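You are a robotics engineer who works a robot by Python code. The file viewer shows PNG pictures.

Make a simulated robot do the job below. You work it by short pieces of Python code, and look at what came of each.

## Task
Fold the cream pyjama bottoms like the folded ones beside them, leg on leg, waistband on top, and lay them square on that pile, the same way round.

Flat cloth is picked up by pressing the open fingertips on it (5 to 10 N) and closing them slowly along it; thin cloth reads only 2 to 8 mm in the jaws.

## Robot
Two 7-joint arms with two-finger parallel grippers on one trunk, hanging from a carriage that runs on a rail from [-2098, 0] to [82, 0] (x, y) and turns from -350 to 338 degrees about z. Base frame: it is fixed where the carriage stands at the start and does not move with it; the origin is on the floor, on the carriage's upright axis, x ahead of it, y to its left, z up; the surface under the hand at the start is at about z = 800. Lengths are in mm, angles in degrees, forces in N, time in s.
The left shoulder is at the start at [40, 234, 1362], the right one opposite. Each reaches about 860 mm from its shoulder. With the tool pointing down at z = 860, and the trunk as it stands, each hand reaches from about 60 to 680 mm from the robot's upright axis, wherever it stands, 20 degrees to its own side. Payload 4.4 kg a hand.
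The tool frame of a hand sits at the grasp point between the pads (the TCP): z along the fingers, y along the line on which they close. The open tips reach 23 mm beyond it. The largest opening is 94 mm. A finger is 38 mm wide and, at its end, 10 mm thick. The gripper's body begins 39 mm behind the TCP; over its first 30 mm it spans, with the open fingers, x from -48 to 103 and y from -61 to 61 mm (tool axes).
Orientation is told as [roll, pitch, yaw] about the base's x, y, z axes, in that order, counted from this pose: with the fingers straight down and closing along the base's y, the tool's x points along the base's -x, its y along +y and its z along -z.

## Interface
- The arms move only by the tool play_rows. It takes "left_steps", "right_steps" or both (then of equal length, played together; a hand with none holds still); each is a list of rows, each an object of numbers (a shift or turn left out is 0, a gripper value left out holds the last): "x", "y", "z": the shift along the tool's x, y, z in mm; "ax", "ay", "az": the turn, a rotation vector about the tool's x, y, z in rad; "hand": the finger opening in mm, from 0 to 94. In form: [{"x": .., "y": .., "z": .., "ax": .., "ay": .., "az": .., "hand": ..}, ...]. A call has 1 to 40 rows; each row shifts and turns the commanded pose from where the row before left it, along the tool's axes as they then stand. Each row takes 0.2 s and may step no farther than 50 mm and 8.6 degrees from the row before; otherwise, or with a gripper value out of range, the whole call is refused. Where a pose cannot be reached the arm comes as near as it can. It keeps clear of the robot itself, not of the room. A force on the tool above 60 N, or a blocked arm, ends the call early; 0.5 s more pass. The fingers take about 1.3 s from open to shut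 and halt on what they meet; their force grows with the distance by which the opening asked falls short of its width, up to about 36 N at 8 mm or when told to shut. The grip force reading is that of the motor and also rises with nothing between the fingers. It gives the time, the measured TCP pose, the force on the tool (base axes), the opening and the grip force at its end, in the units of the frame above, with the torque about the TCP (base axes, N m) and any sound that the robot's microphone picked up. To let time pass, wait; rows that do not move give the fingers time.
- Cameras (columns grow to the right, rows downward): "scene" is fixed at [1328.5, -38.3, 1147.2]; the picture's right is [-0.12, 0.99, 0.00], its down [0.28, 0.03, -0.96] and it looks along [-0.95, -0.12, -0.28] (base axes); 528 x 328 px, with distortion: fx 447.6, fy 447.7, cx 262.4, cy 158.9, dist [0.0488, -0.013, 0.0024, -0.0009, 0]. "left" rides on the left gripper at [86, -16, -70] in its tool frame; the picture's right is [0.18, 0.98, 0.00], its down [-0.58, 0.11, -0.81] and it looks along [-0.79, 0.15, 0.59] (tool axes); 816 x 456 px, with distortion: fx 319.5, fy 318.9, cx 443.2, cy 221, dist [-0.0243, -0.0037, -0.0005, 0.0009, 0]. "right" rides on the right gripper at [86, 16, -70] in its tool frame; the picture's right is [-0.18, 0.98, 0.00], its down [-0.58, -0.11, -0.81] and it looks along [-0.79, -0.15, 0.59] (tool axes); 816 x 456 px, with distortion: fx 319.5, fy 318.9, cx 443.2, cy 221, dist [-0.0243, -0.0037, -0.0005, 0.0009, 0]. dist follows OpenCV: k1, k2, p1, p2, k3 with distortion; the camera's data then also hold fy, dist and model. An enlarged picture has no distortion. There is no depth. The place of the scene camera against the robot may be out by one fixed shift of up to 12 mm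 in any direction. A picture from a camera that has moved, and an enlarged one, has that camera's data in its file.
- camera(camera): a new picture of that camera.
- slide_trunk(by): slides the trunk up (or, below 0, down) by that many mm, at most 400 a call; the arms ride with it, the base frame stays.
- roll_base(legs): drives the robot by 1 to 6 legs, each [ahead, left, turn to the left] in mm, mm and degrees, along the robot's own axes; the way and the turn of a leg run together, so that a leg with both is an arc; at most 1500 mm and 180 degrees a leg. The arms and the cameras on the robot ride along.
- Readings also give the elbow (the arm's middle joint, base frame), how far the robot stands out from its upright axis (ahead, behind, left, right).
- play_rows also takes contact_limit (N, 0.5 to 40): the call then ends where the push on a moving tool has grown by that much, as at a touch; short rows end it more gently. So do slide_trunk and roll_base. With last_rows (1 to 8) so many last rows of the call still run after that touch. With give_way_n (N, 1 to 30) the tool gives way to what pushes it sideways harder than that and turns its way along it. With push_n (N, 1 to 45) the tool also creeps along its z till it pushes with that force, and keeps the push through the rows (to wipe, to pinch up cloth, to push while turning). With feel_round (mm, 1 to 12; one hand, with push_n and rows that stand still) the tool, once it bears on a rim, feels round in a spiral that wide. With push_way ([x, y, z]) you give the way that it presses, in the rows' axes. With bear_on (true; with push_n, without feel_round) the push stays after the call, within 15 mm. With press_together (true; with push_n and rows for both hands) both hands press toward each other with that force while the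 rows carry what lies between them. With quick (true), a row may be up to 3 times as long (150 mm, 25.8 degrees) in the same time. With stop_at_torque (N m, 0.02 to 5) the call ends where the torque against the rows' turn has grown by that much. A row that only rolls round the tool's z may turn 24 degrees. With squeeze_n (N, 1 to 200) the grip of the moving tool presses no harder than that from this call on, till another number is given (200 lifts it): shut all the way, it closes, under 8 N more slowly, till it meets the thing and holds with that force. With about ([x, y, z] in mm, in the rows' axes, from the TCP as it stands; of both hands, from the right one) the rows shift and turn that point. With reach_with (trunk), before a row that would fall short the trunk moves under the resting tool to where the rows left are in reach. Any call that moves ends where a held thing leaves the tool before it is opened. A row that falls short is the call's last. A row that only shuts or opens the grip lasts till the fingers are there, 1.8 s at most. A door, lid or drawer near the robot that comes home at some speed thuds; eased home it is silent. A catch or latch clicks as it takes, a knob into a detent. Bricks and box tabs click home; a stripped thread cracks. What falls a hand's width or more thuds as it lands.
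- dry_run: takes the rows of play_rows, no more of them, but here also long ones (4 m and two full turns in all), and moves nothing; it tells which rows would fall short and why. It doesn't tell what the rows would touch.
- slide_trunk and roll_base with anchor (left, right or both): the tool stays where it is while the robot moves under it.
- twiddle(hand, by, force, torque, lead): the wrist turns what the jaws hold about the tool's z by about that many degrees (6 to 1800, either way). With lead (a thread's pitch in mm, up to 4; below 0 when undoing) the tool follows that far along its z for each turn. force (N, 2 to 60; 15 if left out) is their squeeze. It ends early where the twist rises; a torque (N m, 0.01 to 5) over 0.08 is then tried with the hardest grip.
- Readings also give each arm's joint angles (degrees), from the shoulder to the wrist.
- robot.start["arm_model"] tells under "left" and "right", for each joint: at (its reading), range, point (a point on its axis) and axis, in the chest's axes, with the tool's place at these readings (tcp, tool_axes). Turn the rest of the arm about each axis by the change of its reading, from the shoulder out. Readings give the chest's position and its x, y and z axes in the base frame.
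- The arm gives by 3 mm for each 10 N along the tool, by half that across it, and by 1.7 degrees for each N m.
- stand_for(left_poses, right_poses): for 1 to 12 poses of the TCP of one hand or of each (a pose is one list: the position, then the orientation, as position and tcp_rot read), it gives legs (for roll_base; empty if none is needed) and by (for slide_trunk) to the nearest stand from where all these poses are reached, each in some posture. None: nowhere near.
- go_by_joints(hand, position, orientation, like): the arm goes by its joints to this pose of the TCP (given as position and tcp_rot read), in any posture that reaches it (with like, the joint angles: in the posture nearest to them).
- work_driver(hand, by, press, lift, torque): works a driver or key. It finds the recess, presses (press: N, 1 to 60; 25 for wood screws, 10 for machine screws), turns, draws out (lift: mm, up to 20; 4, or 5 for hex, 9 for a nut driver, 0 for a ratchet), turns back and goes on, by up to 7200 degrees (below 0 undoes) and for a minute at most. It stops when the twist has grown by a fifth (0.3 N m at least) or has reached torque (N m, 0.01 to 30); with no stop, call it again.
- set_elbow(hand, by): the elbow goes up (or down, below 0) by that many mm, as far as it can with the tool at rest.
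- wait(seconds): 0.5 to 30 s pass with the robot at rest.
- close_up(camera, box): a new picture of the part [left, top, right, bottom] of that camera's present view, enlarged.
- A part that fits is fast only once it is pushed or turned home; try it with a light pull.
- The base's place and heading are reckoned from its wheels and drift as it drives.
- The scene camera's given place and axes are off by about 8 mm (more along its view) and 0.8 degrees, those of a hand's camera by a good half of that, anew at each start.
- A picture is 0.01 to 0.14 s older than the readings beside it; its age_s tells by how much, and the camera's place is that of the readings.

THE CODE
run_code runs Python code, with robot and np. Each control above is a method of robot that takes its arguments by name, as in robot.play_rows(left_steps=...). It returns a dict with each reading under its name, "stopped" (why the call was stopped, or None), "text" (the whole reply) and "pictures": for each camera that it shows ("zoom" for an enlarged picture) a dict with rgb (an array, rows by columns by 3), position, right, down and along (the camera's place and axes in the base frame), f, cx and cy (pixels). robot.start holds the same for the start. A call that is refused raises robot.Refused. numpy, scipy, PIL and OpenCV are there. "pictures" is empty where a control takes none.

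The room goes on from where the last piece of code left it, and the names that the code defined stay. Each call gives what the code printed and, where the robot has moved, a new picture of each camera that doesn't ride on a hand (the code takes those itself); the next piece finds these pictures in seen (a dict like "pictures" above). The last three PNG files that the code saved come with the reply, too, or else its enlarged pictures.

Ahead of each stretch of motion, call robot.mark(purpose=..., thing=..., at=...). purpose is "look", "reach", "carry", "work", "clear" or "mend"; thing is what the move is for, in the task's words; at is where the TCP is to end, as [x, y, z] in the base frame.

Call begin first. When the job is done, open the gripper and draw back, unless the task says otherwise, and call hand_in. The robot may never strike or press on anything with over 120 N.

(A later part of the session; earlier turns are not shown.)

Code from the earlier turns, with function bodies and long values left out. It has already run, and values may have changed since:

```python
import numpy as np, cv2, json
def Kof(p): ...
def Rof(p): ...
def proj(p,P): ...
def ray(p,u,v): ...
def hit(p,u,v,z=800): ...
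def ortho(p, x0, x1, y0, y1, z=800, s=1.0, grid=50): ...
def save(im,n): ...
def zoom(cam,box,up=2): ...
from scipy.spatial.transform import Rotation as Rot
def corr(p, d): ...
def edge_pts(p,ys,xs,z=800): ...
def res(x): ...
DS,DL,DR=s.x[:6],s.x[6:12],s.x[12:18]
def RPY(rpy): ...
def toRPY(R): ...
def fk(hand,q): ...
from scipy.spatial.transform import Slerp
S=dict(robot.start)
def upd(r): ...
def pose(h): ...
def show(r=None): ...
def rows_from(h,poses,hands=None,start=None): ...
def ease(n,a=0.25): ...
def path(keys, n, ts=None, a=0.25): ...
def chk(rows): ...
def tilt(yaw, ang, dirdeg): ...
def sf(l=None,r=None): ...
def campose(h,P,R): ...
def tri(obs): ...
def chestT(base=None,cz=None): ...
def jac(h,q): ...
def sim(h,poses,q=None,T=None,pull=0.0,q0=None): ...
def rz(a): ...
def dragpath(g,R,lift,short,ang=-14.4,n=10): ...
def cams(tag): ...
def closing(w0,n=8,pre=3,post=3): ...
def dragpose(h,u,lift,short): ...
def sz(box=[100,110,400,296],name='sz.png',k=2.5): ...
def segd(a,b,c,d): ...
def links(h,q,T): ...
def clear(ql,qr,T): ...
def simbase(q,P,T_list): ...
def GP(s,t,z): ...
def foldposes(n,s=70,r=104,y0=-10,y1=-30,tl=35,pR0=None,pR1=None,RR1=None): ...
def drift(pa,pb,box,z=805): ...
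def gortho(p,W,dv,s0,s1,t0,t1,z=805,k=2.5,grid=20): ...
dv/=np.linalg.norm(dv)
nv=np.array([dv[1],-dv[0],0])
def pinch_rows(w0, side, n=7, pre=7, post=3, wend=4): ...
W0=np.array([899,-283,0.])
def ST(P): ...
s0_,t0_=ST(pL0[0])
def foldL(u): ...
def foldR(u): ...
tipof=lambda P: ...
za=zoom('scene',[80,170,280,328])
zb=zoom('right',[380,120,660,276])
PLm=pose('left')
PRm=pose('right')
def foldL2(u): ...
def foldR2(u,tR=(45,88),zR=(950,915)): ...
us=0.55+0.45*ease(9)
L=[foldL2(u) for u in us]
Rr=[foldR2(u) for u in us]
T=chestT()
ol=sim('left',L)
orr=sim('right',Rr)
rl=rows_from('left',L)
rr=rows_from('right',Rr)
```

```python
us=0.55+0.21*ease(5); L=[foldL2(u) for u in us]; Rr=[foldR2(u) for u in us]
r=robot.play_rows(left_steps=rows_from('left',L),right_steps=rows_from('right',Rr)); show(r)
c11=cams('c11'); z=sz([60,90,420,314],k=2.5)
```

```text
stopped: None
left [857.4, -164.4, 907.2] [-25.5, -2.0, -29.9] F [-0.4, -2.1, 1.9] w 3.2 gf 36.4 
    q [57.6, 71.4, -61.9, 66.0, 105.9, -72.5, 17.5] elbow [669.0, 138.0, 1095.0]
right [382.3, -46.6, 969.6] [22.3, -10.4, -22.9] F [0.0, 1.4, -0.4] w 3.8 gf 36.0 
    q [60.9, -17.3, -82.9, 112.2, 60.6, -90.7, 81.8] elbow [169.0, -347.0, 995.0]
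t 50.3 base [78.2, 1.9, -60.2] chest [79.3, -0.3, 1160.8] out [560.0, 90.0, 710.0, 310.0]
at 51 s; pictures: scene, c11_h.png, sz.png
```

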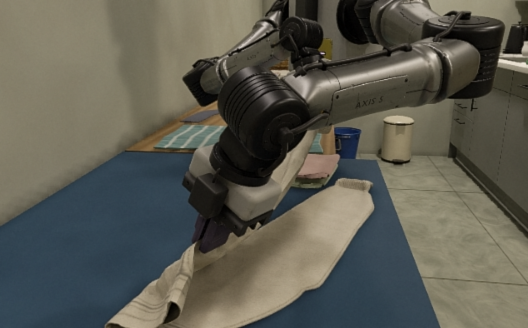

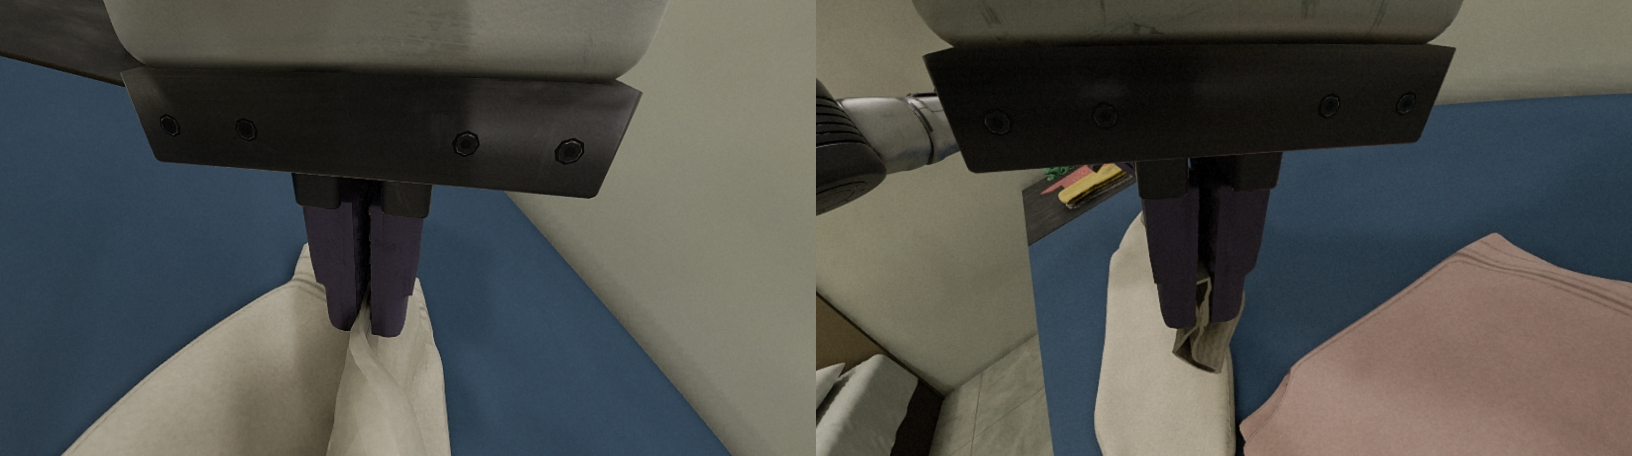

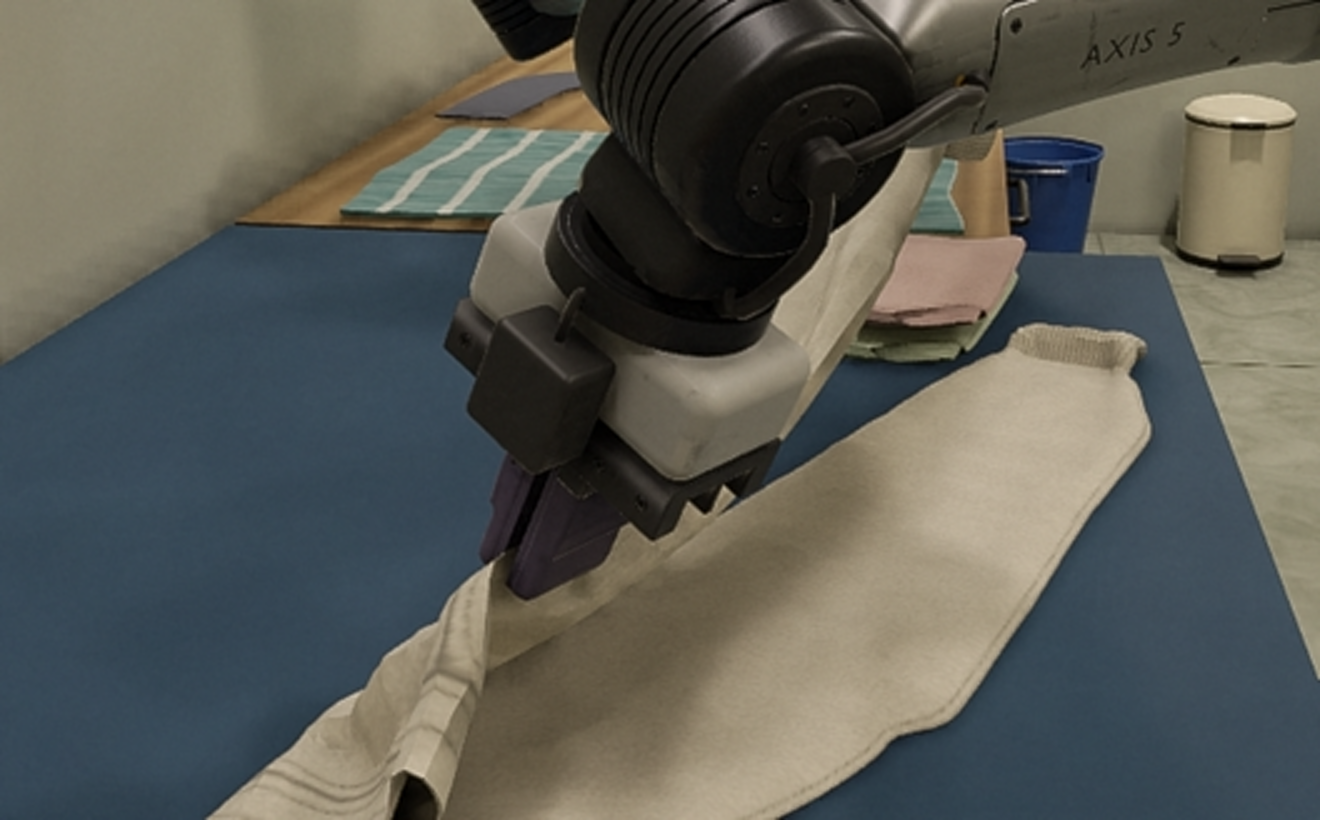

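```python
za=zoom('scene',[95,215,277,328]); save(cv2.resize(za['rgb'],None,fx=2.5,fy=2.5,interpolation=cv2.INTER_CUBIC),'za.png')
zb=zoom('left',[250,0,650,224]); save(cv2.resize(zb['rgb'][::-1,::-1],None,fx=1.6,fy=1.6),'zb.png')
```

```text
at 51 s; pictures: za.png, zb.png
```

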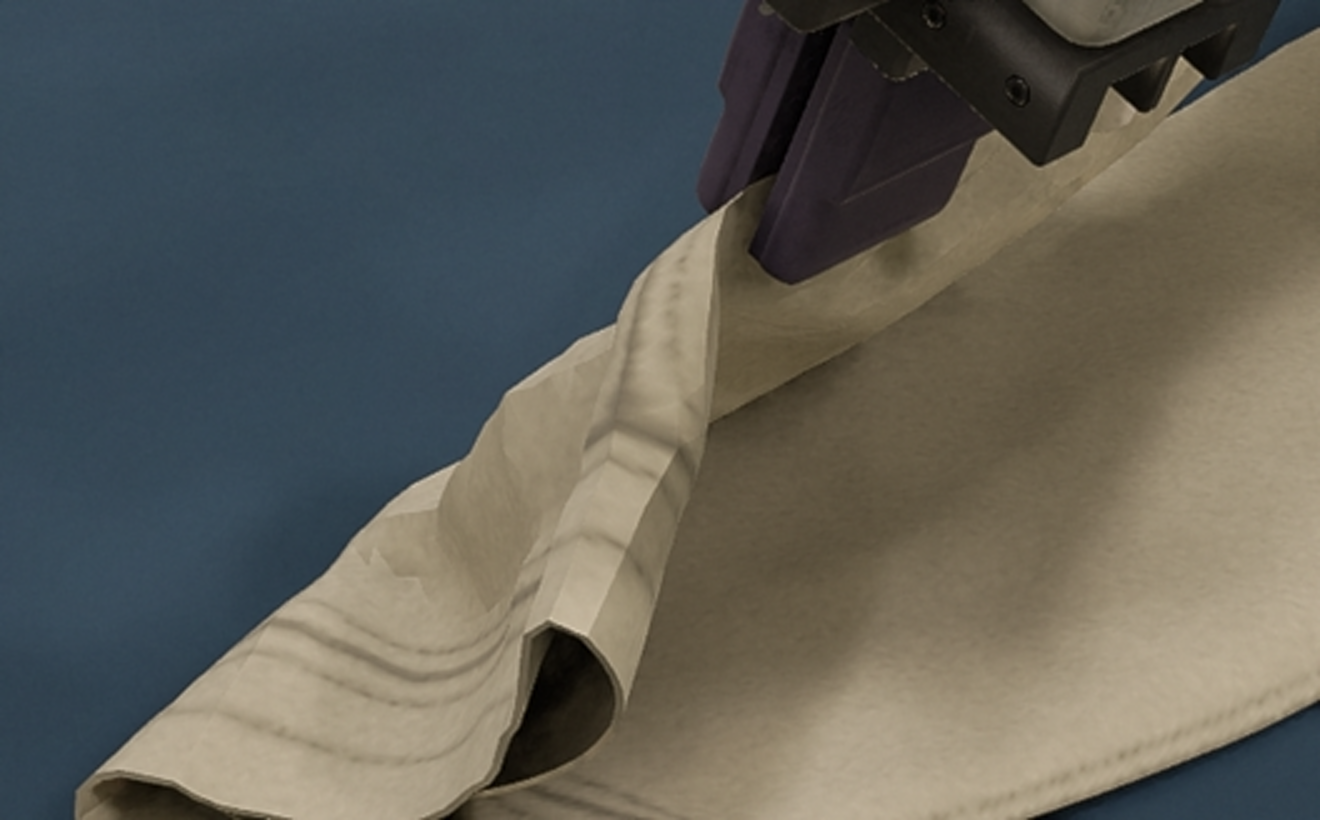

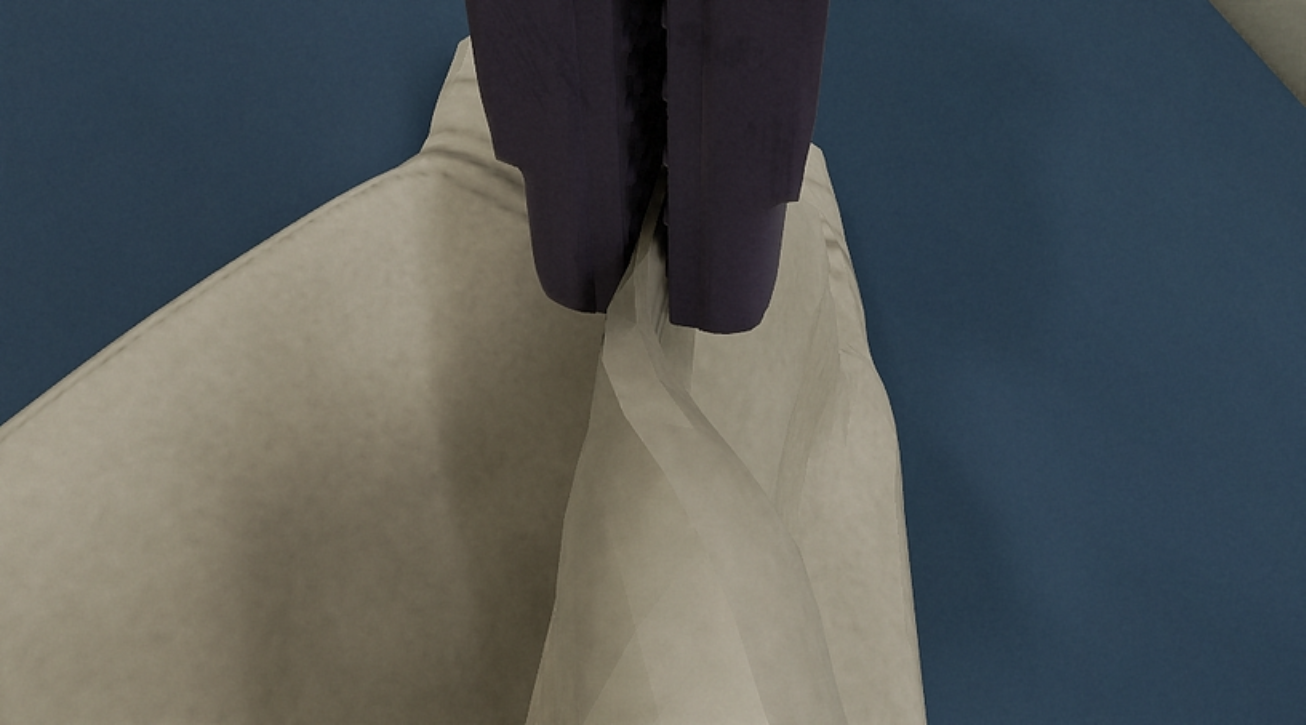

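```python
zc_=corr(za,DS); print('fold at waist',ST(hit(zc_,78/2.5,800/2.5,812)),ST(hit(zc_,440/2.5,475/2.5,820)))
us=0.76+0.24*ease(6); L=[foldL2(u) for u in us]; Rr=[foldR2(u) for u in us]
r=robot.play_rows(left_steps=rows_from('left',L),right_steps=rows_from('right',Rr)); show(r)
c12=cams('c12'); z=sz([90,110,420,315],k=2.5)
save(gortho(c12['left'],W0,dv,-40,240,-60,220,z=812,k=3),'g12.png')
```

```text
fold at waist [-16.39  10.75] [72.78  6.84]
stopped: None
left [869.0, -130.2, 844.7] [-29.7, -12.3, -35.6] F [-0.3, -2.1, 3.5] w 3.2 gf 35.6 
    q [46.9, 73.7, -62.2, 63.7, 117.6, -58.1, -4.3] elbow [661.0, 162.0, 1082.0]
right [399.6, -10.4, 935.1] [29.1, -8.7, -24.2] F [0.1, 0.2, -0.9] w 3.8 gf 35.9 
    q [54.8, -18.9, -86.7, 107.3, 56.5, -82.7, 80.3] elbow [166.0, -321.0, 964.0]
t 53.1 base [78.2, 1.9, -60.2] chest [79.3, -0.1, 1160.7] out [530.0, 90.0, 750.0, 310.0]
at 54 s; pictures: scene, c12_h.png, sz.png, g12.png
```

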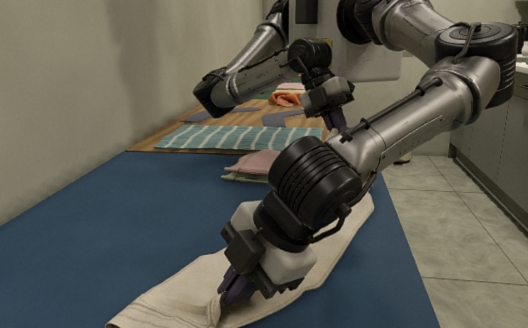

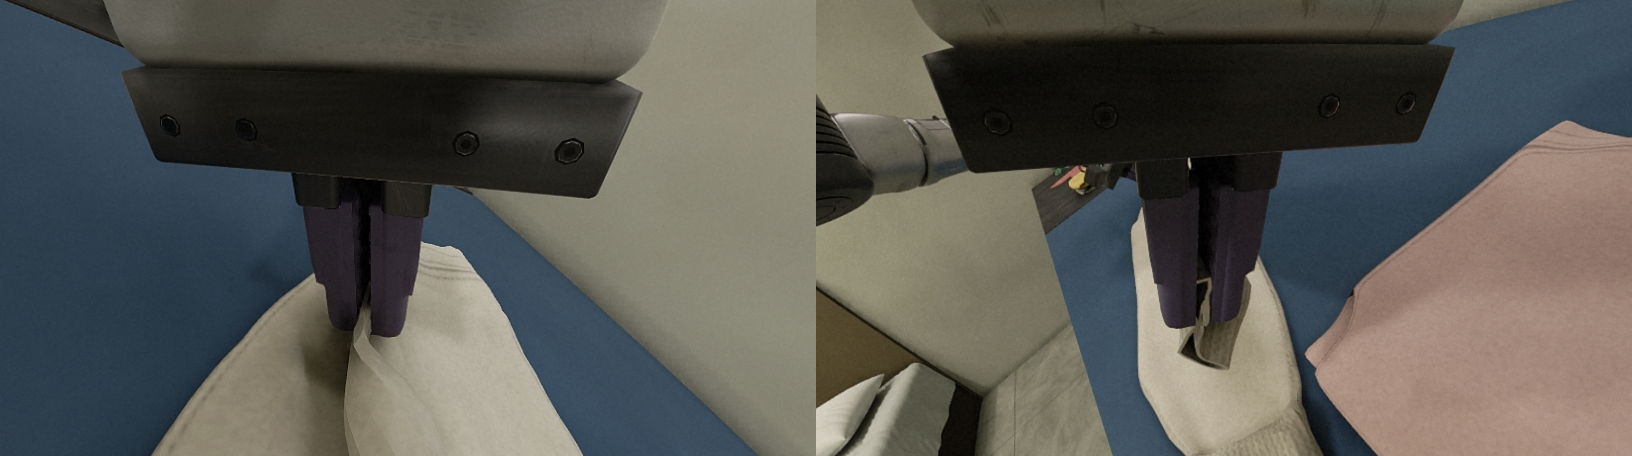

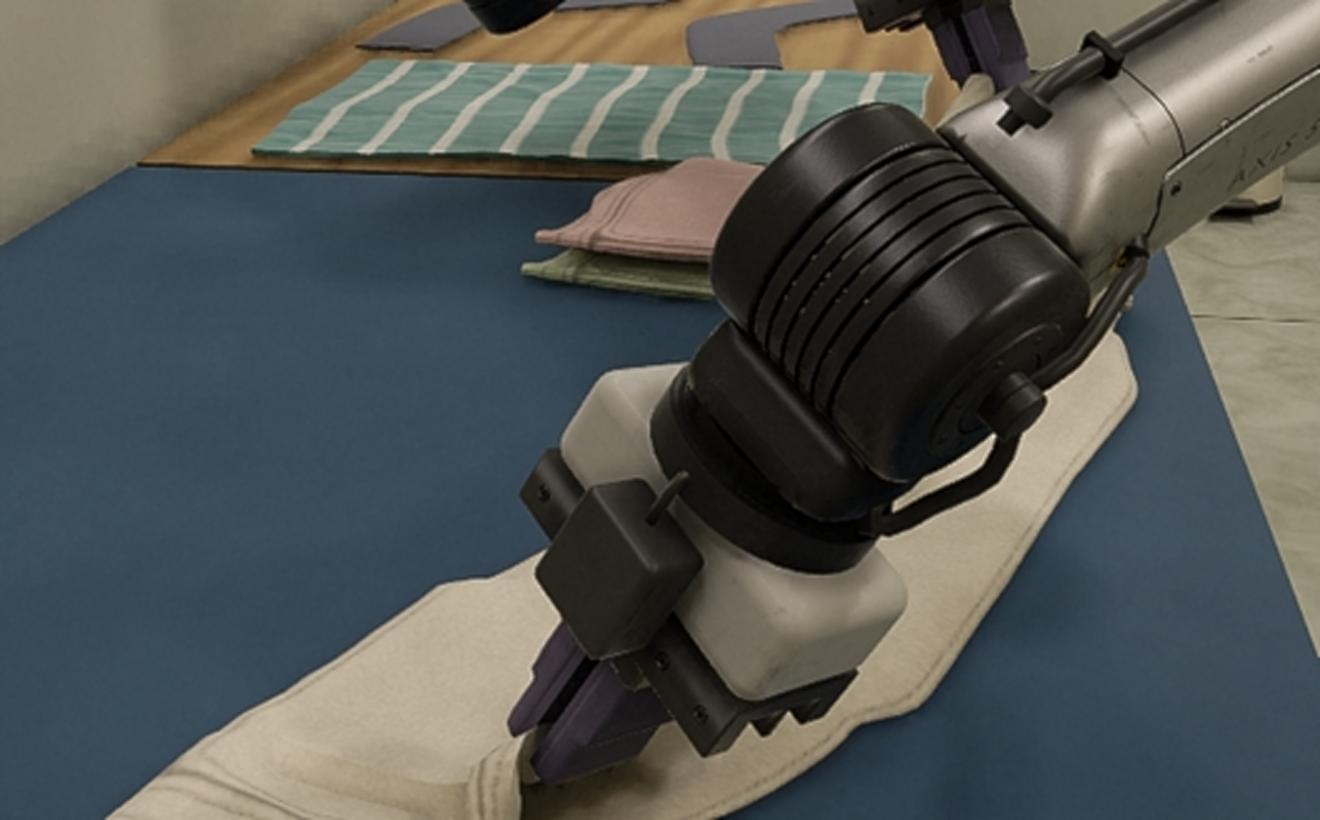

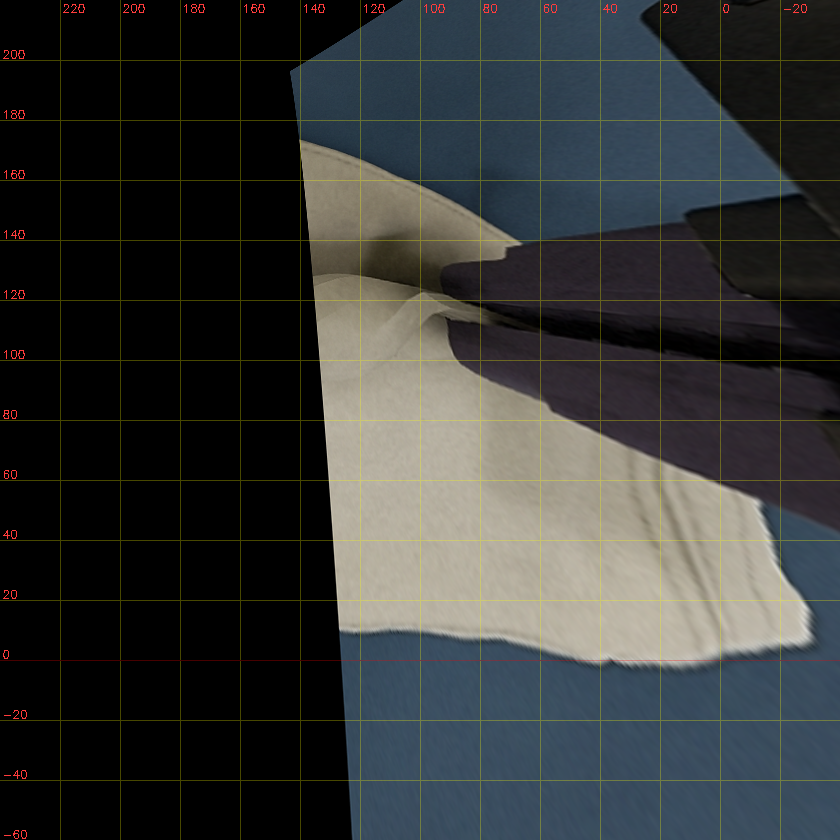

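```python
p0,Rq=pose('left'); tip0=tipof((p0,Rq))
Rv=tilt(-36,15,-105)
pp=[(p0,Rq),(p0+[0,0,1],Rq),(p0+[0,0,2],Rq),(p0+nv*3+[0,0,3],Rq)]
pp+=path([pp[-1],(tip0+nv*40+[0,0,22]-23*Rv[:,2],Rv)],5)
r=robot.play_rows(left_steps=rows_from('left',pp,[12,22,32,40,44,44,44,44,44])); show(r)
c13=cams('c13'); z=sz([90,110,420,315],k=2.5)
save(gortho(c13['left'],W0,dv,-40,240,-60,220,z=812,k=3),'g12.png')
```

```text
stopped: None
left [881.7, -99.1, 869.8] [-14.3, -5.4, -35.5] F [1.1, -0.9, 0.7] w 43.5 gf 0.1 
    q [54.4, 75.5, -65.7, 66.4, 99.8, -68.8, 9.7] elbow [664.0, 164.0, 1101.0]
right [399.6, -10.7, 935.2] [29.0, -8.7, -24.2] F [-0.3, 1.0, -1.5] w 3.8 gf 36.1 
    q [54.8, -18.9, -86.7, 107.4, 56.5, -82.7, 80.3] elbow [166.0, -322.0, 964.0]
t 57.1 base [78.2, 1.9, -60.2] chest [79.5, -0.2, 1160.7] out [520.0, 90.0, 730.0, 310.0]
at 57 s; pictures: scene, c13_h.png, sz.png, g12.png
```

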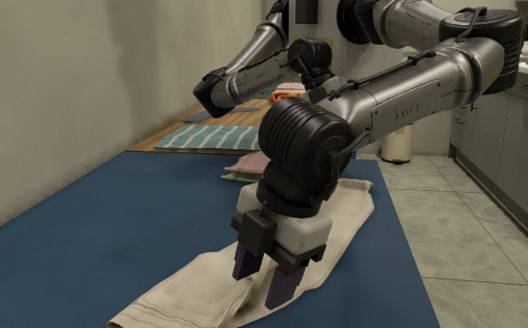

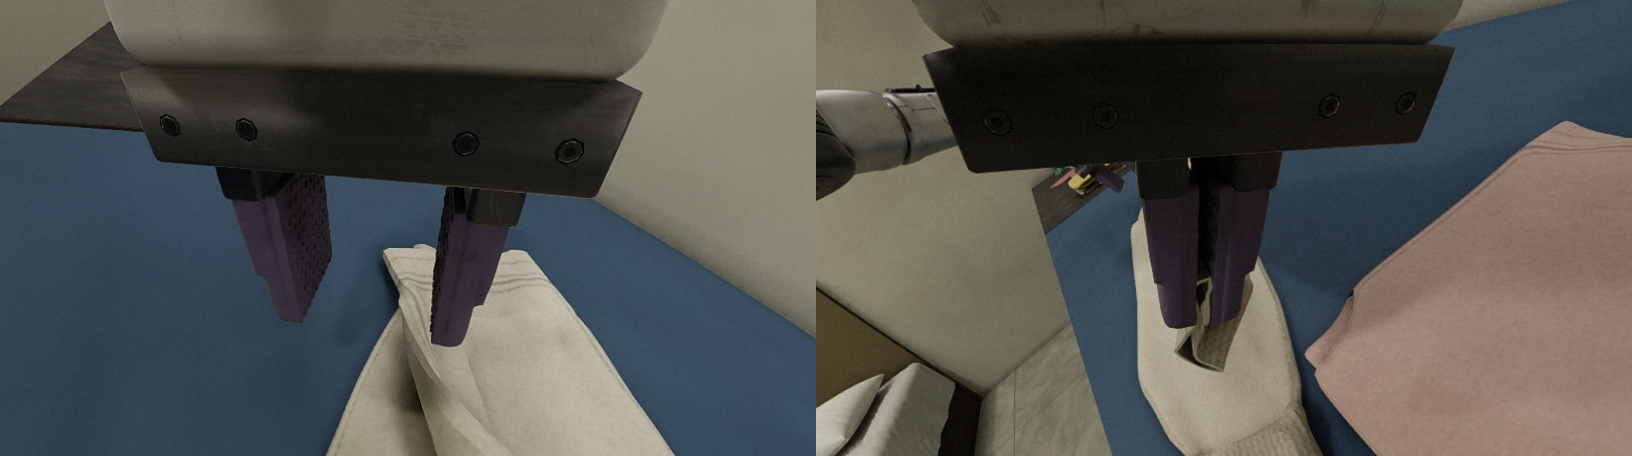

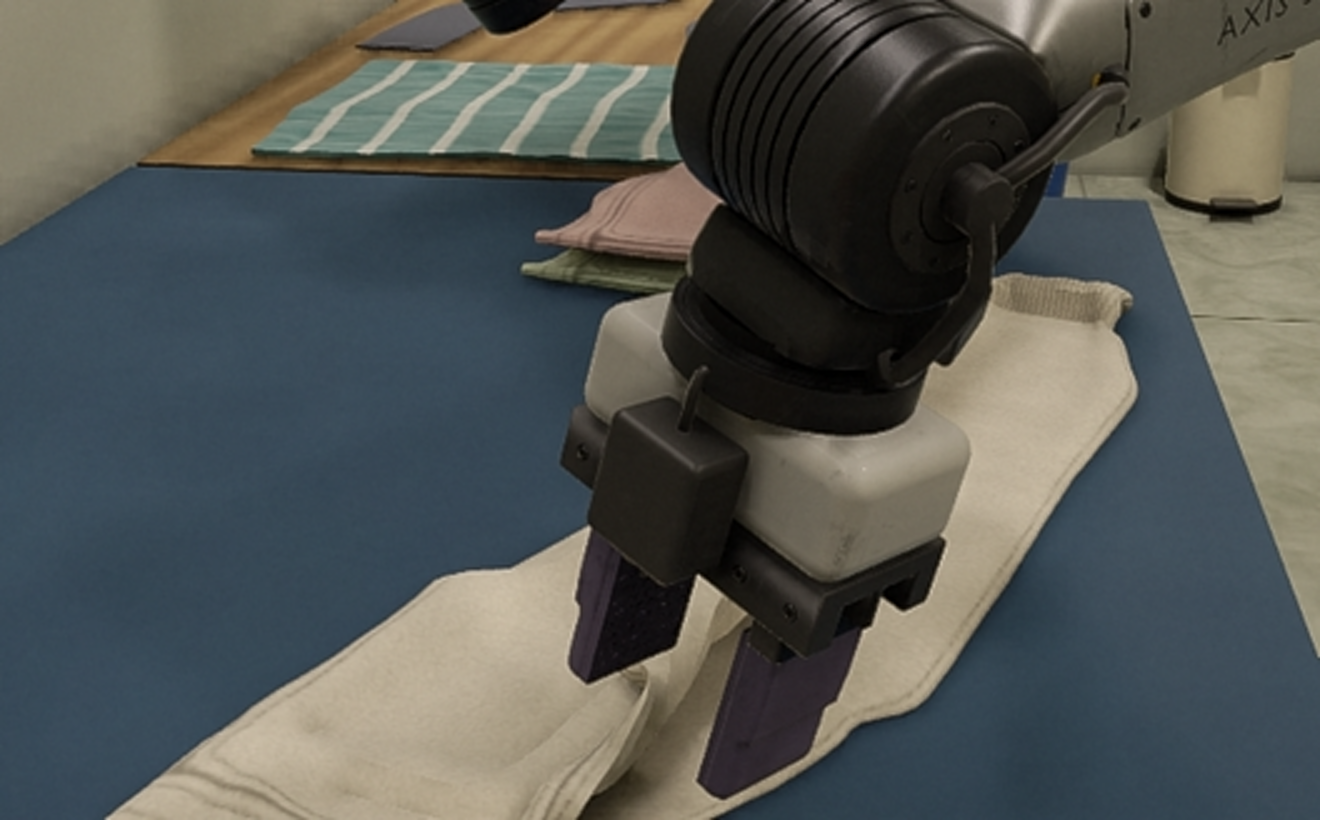

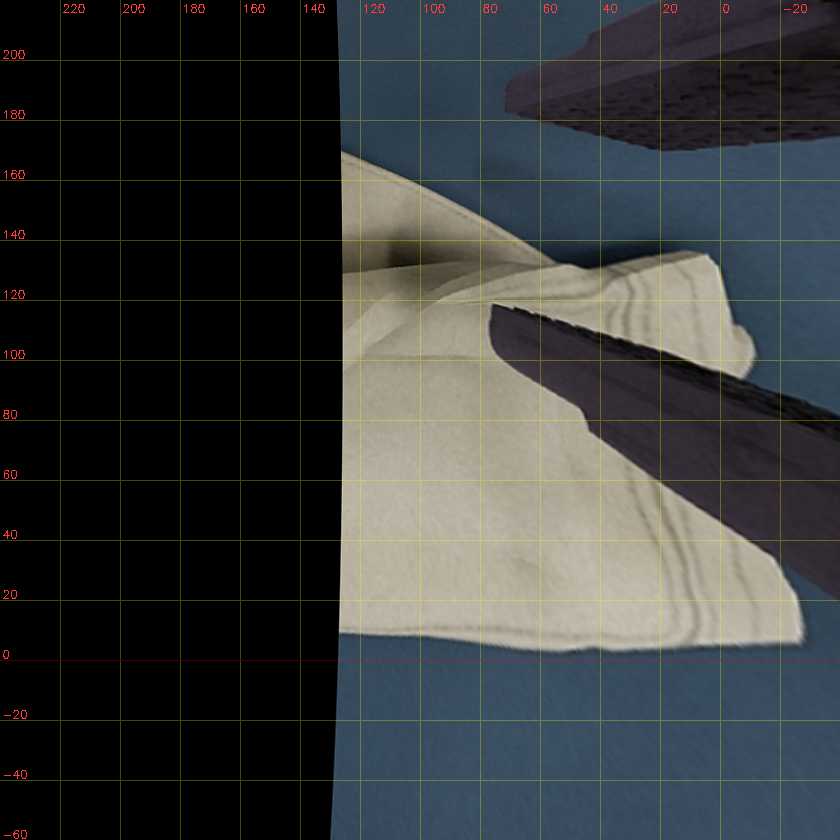

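```python
tgt=(GP(225,125,925),RPY([0,0,-21]))
pp=path([pose('left'),(GP(110,155,915),tilt(-30,8,-105)),tgt],7)
o=sim('left',pp); print(o[-1],clear(o[-1][0],S['right_joint angles'],chestT()))
robot.mark(purpose='mend',thing='turned-back hip edge of the cream pyjama bottoms',at=GP(200,110,835).tolist())
r=robot.play_rows(left_steps=rows_from('left',pp)); show(r)
c14=cams('c14'); z=sz([90,110,420,315],k=2.5)
save(gortho(c14['left'],W0,dv,-40,340,-60,220,z=812,k=3),'g12.png')
```

```text
(array([ 57.63,  87.21, -68.44, 107.25,  85.32, -80.16,  59.57]), array([ 649.93,  224.63, 1145.06]), np.float64(0.00033447145123966995)) (182, 271)
stopped: None
left [732.7, -86.8, 923.8] [0.3, -0.1, -20.7] F [0.3, -0.9, 1.6] w 43.5 gf 0.1 
    q [55.7, 87.0, -66.5, 107.3, 84.9, -80.5, 60.1] elbow [650.0, 224.0, 1144.0]
right [399.6, -10.7, 935.2] [29.0, -8.7, -24.3] F [-0.4, 1.3, -1.5] w 3.8 gf 36.3 
    q [54.8, -18.9, -86.7, 107.4, 56.5, -82.7, 80.3] elbow [166.0, -322.0, 964.0]
t 58.9 base [78.2, 1.9, -60.2] chest [79.5, -0.2, 1160.7] out [450.0, 90.0, 670.0, 310.0]
at 59 s; pictures: scene, c14_h.png, sz.png, g12.png
```

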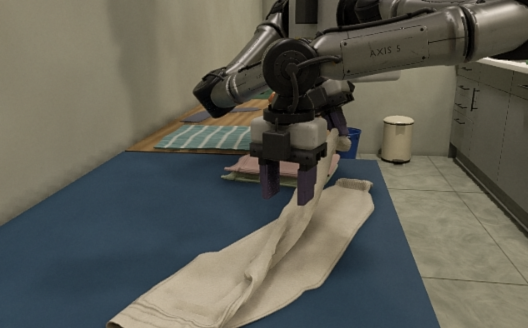

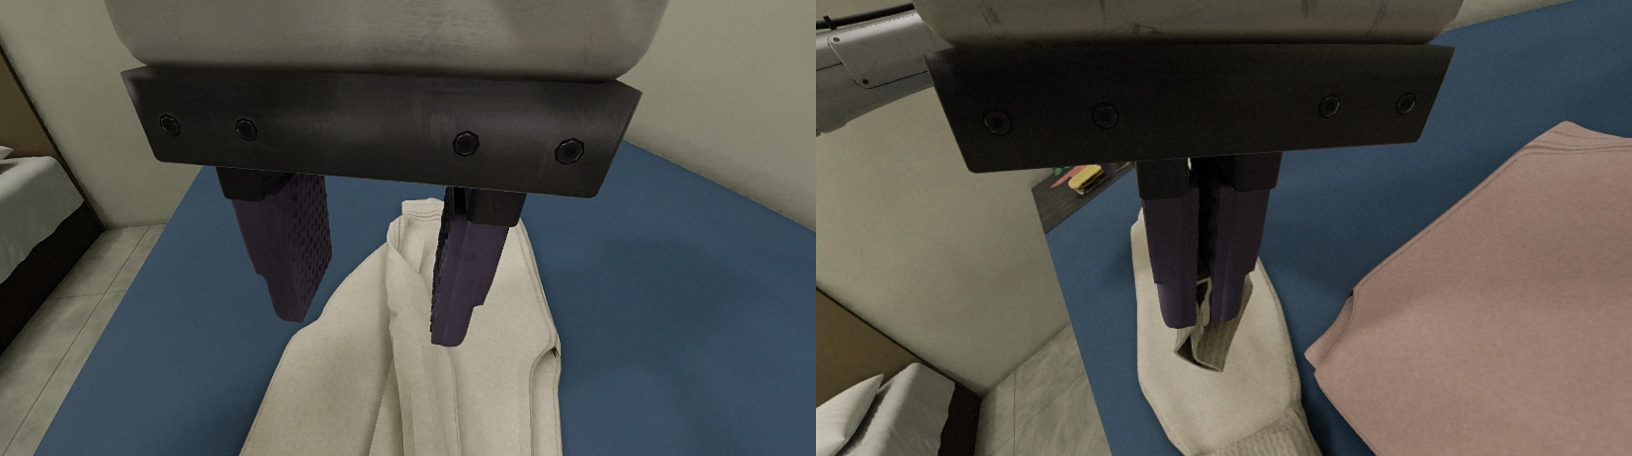

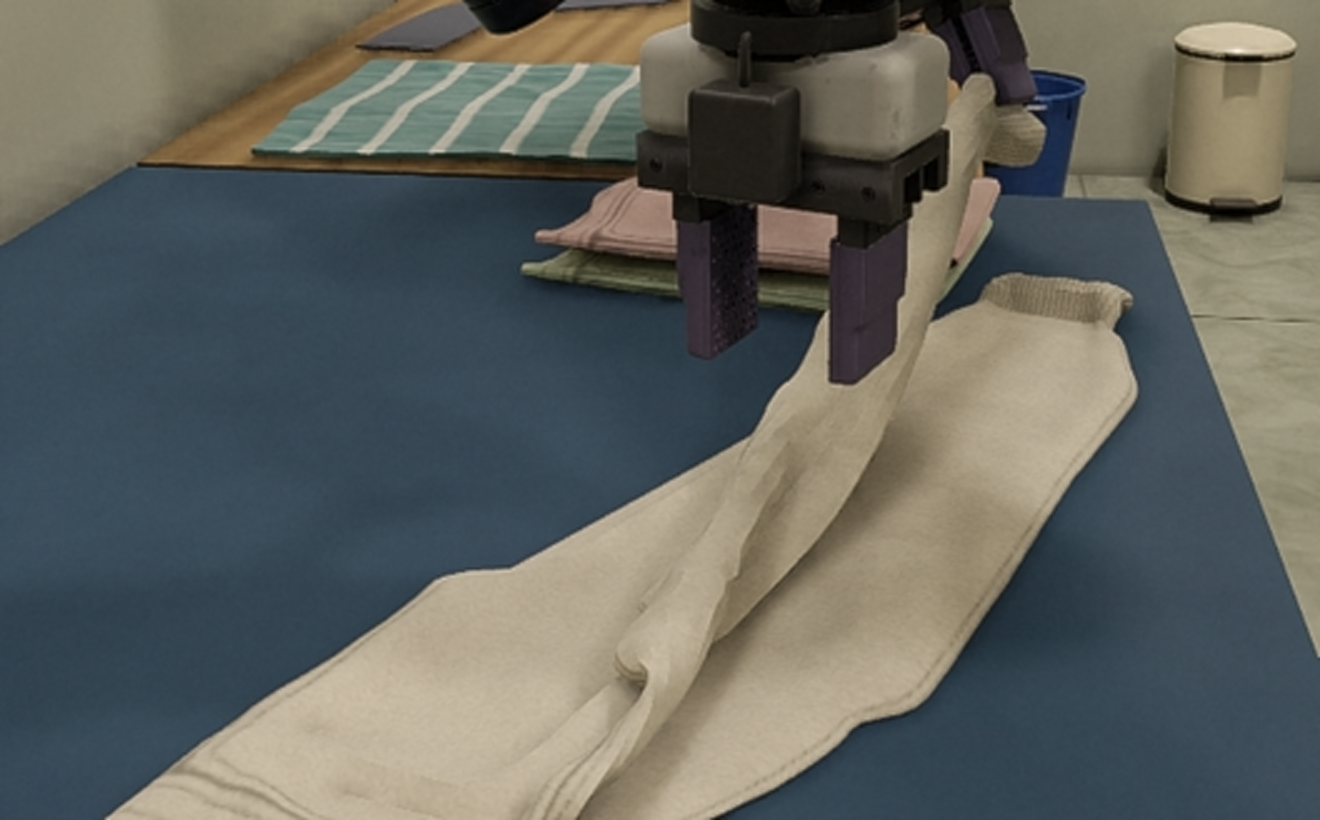

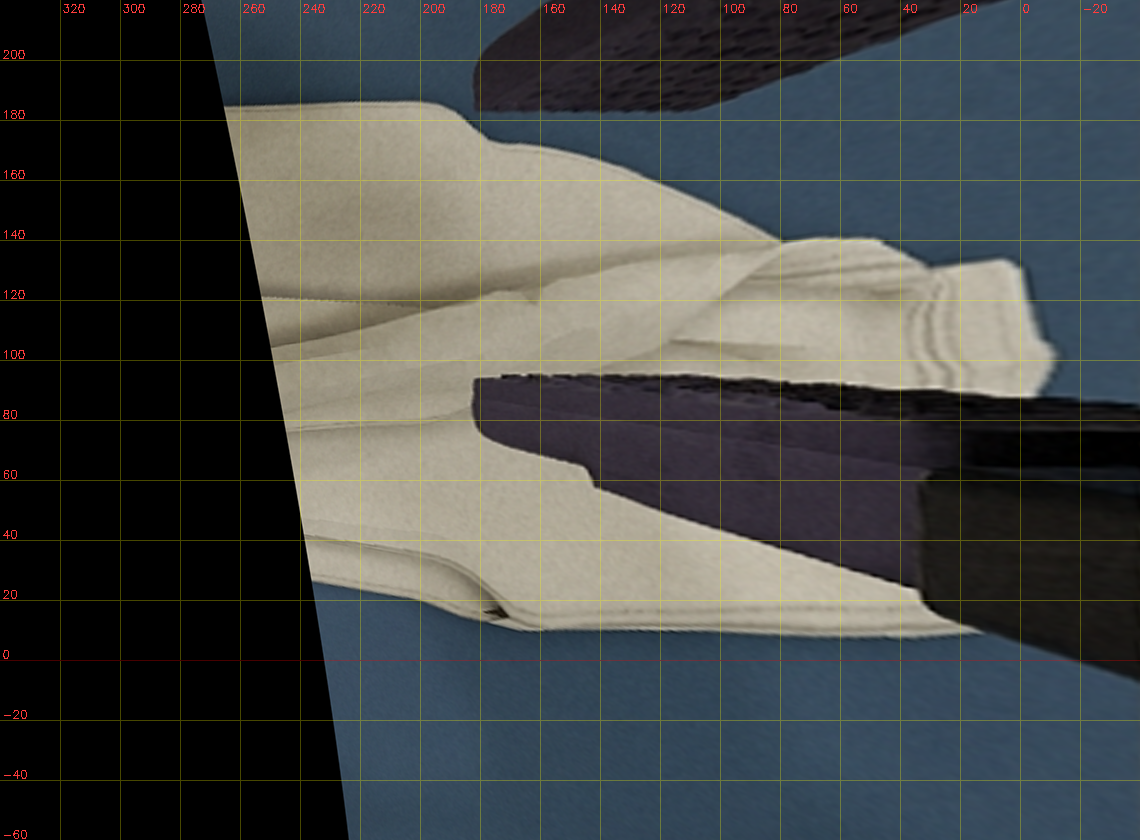

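```python
def fromtip(P,R): return (np.asarray(P,float)-23*R[:,2],R)
PL=pose('left'); PR=pose('right'); print('right tip s,t,z',ST(tipof(PR)),tipof(PR)[2])
hd=-28
q={h:np.array(S[h+'_joint angles']) for h in ('left','right')}
q=simbase(q,{'left':PL,'right':PR},[chestT((80,a),1161) for a in np.linspace(-60,hd,10)]); T=chestT((80,hd),1161)
print(q,clear(q['left'],q['right'],T),links('right',q['right'],T)[1].round())
Rs=tilt(-21,22,69)
kL=[PL,fromtip(GP(225,55,850),Rs),fromtip(GP(225,58,818),Rs),fromtip(GP(222,120,818),Rs),fromtip(GP(220,178,817),tilt(-21,5,69))]
kR=[PR,fromtip(GP(556,100,915),tilt(-21,0,0)),fromtip(GP(560,110,900),tilt(-21,15,-111)),fromtip(GP(566,125,865),tilt(-21,30,-111)),fromtip(GP(574,112,830),tilt(-21,30,-111))]
L=path(kL,16,ts=[0,1,1.6,2.4,3.2]); Rr=path(kR,16,ts=[0,1,1.6,2.4,3.2])
ol=sim('left',L,q=q['left'],T=T); orr=sim('right',Rr,q=q['right'],T=T)
for i in range(1,16,2): print(L[i][0].round(),ol[i][0].round(),round(ol[i][2],1),Rr[i][0].round(),orr[i][0].round(),orr[i][1].round(),round(orr[i][2],1),clear(ol[i][0],orr[i][0],T))
zb=zoom('left',[290,0,560,200]); save(cv2.resize(zb['rgb'][::-1,::-1],None,fx=1.6,fy=1.6),'zb.png')
za=zoom('scene',[215,150,375,320]); save(cv2.resize(za['rgb'],None,fx=2.8,fy=2.8,interpolation=cv2.INTER_CUBIC),'za.png')
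```

```text
right tip s,t,z [559.82  88.25] 915.3152066228371
{'left': array([ 70.95,  34.07, -70.09,  78.69,  72.51, -95.55,  48.32]), 'right': array([ 54.12,   3.91, -78.02, 124.36,  47.54, -89.61, 100.78])} (264, 281) [ 280. -366.  946.]
[ 724. -109.  914.] [ 72.  30. -73.  76.  70. -97.  50.] 0.0 [404.  -8. 937.] [ 56.   1. -78. 121.  52. -94. 101.] [ 295. -353.  958.] 0.0 (240, 290)
[ 710. -147.  891.] [  73.   22.  -78.   70.   65. -101.   53.] 0.0 [411.  -0. 938.] [  60.   -5.  -79.  113.   60. -103.  102.] [ 321. -323.  982.] 0.0 (178, 311)
[ 705. -160.  864.] [  73.   16.  -83.   64.   61. -102.   53.] 0.0 [415.  11. 937.] [  63.  -12.  -81.  104.   67. -112.  102.] [ 341. -285. 1003.] 0.0 (110, 327)
[ 706. -157.  839.] [  71.   16.  -84.   62.   60. -100.   53.] 0.0 [417.  24. 922.] [  68.  -18.  -88.   95.   73. -115.  104.] [ 357. -251. 1030.] 0.2 (62, 334)
[ 719. -127.  839.] [ 71.  20. -83.  65.  60. -99.  52.] 0.0 [418.  40. 900.] [  71.  -23.  -95.   85.   78. -115.  104.] [ 364. -218. 1049.] 3.8 (57, 337)
[736. -87. 839.] [ 70.  27. -82.  69.  61. -97.  49.] 0.0 [418.  45. 877.] [  70.  -23. -100.   80.   79. -115.  103.] [ 362. -218. 1044.] 33.2 (105, 348)
[750. -55. 840.] [ 68.  33. -77.  72.  66. -91.  45.] 0.0 [411.  41. 858.] [  68.  -23. -101.   80.   77. -115.  103.] [ 357. -215. 1029.] 23.5 (137, 344)
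[756. -40. 840.] [ 66.  36. -75.  73.  68. -88.  43.] 0.0 [406.  36. 850.] [  66.  -23. -101.   81.   76. -115.  103.] [ 354. -214. 1022.] 14.6 (149, 341)
at 59 s; pictures: zb.png, za.png
```

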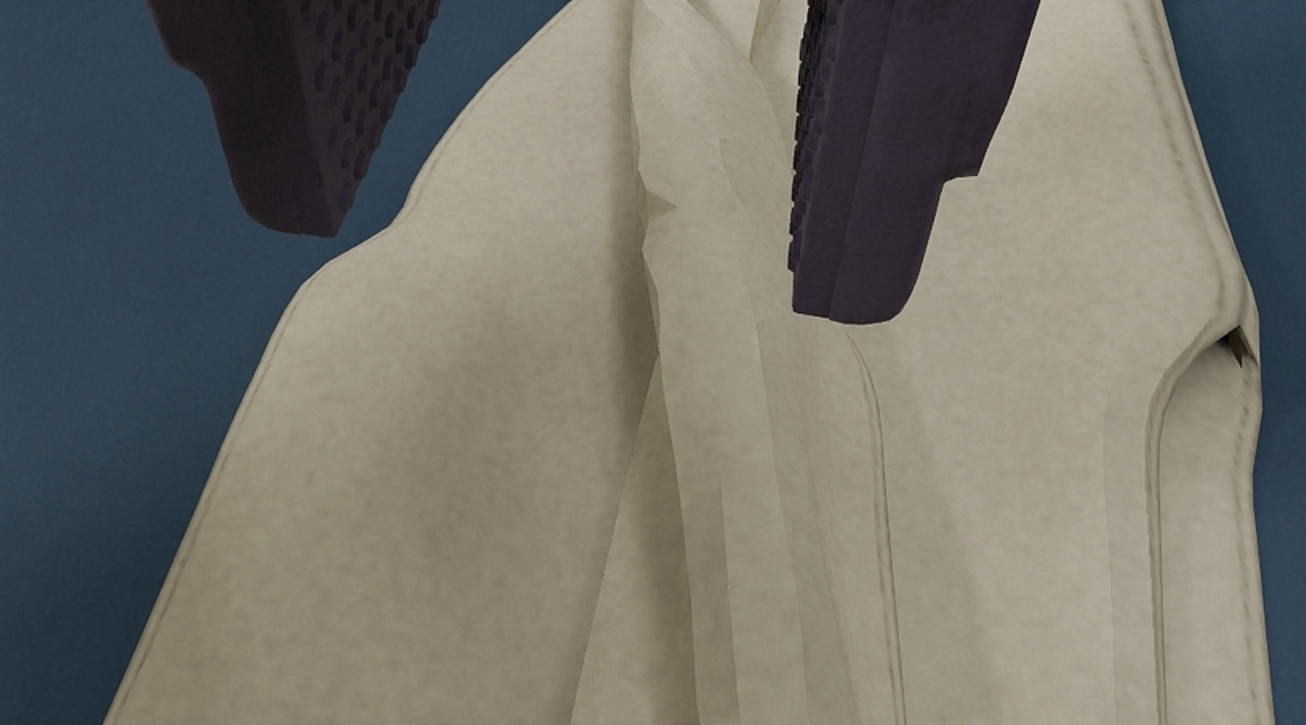

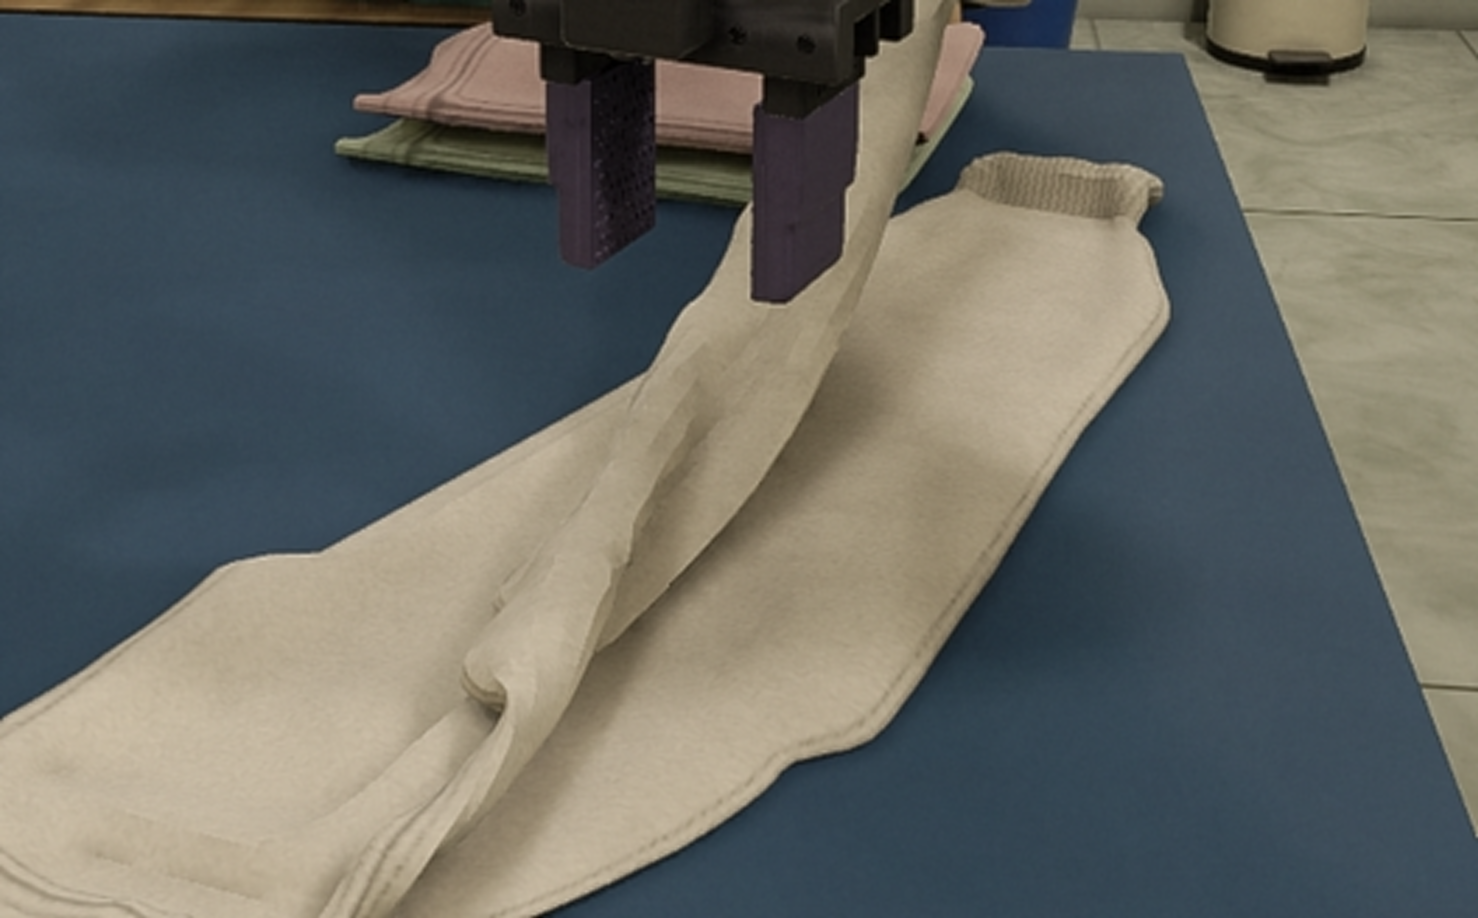

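```python
zbL=corr(zb,DL); zaS=corr(za,DS); H,Wd=zb['rgb'].shape[:2]
unrot=lambda u,v,k=1.6:(Wd-1-u/k,H-1-v/k)
for nm,ul,us_ in (('A hip',(302,285),(875,738)),('A notch',(390,228),(790,762)),('crotch',(1245,325),(225,566)),('B hip',(850,335),(497,603))):
    X,e=tri([(zbL,unrot(*ul)),(zaS,(us_[0]/2.8,us_[1]/2.8))]); print(nm,ST(X),X[2].round(1),e)
for zz in (812,820,830,840): print(zz,ST(hit(zbL,*unrot(885,470),zz)),ST(hit(zbL,*unrot(1155,470),zz)))
Rs=tilt(-21,20,69)
kL=[PL,fromtip(GP(222,62,862),Rs),fromtip(GP(222,60,819),Rs),fromtip(GP(220,120,817),Rs),fromtip(GP(218,186,815),tilt(-21,4,69))]
L=path(kL,18,ts=[0,1,1.6,2.6,3.7],a=0.12)
Rr=path([PR,(PR[0]-dv*12+nv*8,PR[1])],18)
ol=sim('left',L); orr=sim('right',Rr); T=chestT()
for i in range(1,18,2): print(L[i][0].round(),ol[i][0].round(),round(ol[i][2],1),orr[i][0].round(),round(orr[i][2],1),clear(ol[i][0],orr[i][0],T))
rl=rows_from('left',L,[30,15,0]+[0]*15); rr=rows_from('right',Rr); print(chk(rl)); print(robot.dry_run(left_steps=rl,right_steps=rr)['text'])
```

```text
A hip [186.7  190.21] 801.8 [0.6, 0.6]
A notch [168.94 176.54] 801.0 [0.8, 0.8]
crotch [167.47  10.36] 811.0 [2.2, 2.2]
B hip [185.09  83.85] 811.9 [0.2, 0.2]
812 [209.29  78.06] [201.16  34.97]
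820 [213.87  79.35] [206.09  38.17]
830 [219.59  80.96] [212.27  42.17]
840 [225.31  82.57] [218.44  46.16]
[ 724. -114.  916.] [ 57.  81. -66. 106.  80. -88.  65.] 0.0 [ 55. -19. -87. 107.  57. -83.  80.] 0.0 (182, 271)
[ 713. -146.  898.] [ 59.  72. -68. 103.  74. -98.  69.] 0.0 [ 55. -19. -87. 107.  57. -83.  80.] 0.0 (178, 272)
[ 710. -154.  870.] [  58.   67.  -71.   99.   70. -100.   70.] 0.0 [ 55. -19. -87. 106.  57. -83.  80.] 0.0 (175, 273)
[ 710. -155.  841.] [ 56.  66. -72.  97.  68. -97.  70.] 0.0 [ 55. -20. -87. 106.  57. -82.  80.] 0.0 (173, 274)
[ 718. -137.  839.] [ 55.  69. -72.  98.  68. -95.  69.] 0.0 [ 55. -20. -87. 106.  57. -82.  80.] 0.0 (175, 275)
[ 731. -105.  839.] [ 53.  73. -72.  99.  69. -93.  67.] 0.0 [ 55. -20. -87. 105.  57. -82.  79.] 0.0 (179, 276)
[742. -78. 838.] [ 51.  79. -72. 101.  72. -85.  63.] 0.0 [ 55. -20. -87. 105.  57. -82.  79.] 0.0 (181, 277)
[754. -50. 838.] [ 48.  85. -72. 101.  77. -75.  58.] 0.0 [ 55. -20. -86. 104.  57. -82.  79.] 0.0 (183, 278)
[761. -33. 838.] [ 47.  88. -72. 100.  81. -69.  54.] 0.0 [ 55. -21. -86. 104.  57. -82.  79.] 0.0 (183, 278)
(np.float64(21.3), np.float64(4.4))
every row is in reach
at 59 s; pictures: scene
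```

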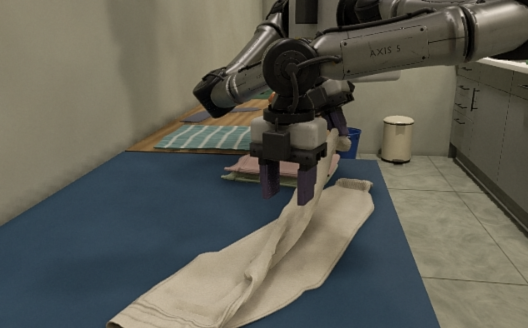

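```python
kL=[PL,fromtip(GP(215,62,862),Rs),fromtip(GP(215,60,817),Rs),fromtip(GP(213,120,815),Rs),fromtip(GP(211,196,812),tilt(-21,4,69))]
L=path(kL,18,ts=[0,1,1.6,2.6,3.8],a=0.12)
rl=rows_from('left',L,[30,15,0]+[0]*15)
r=robot.play_rows(left_steps=rl,right_steps=rr); show(r)
c15=cams('c15'); z=sz([90,110,420,315],k=2.5)
save(gortho(c15['left'],W0,dv,-40,340,-60,220,z=810,k=3),'g12.png')
```

```text
stopped: None
left [771.3, -26.6, 835.8] [3.9, 0.1, -21.2] F [-0.6, -0.5, 1.5] w 0.0 gf 27.8 
    q [47.8, 88.0, -73.5, 98.3, 81.9, -67.9, 51.6] elbow [646.1, 232.0, 1139.0]
right [414.0, -7.3, 935.4] [29.0, -8.7, -24.2] F [-0.8, 0.9, -0.2] w 3.8 gf 35.9 
    q [55.0, -20.5, -86.5, 104.1, 56.8, -82.0, 78.8] elbow [173.0, -314.0, 968.0]
t 63.0 base [78.2, 1.9, -60.2] chest [79.4, -0.2, 1161.0] out [420.0, 90.0, 670.0, 310.0]
at 63 s; pictures: scene, c15_h.png, sz.png, g12.png
```

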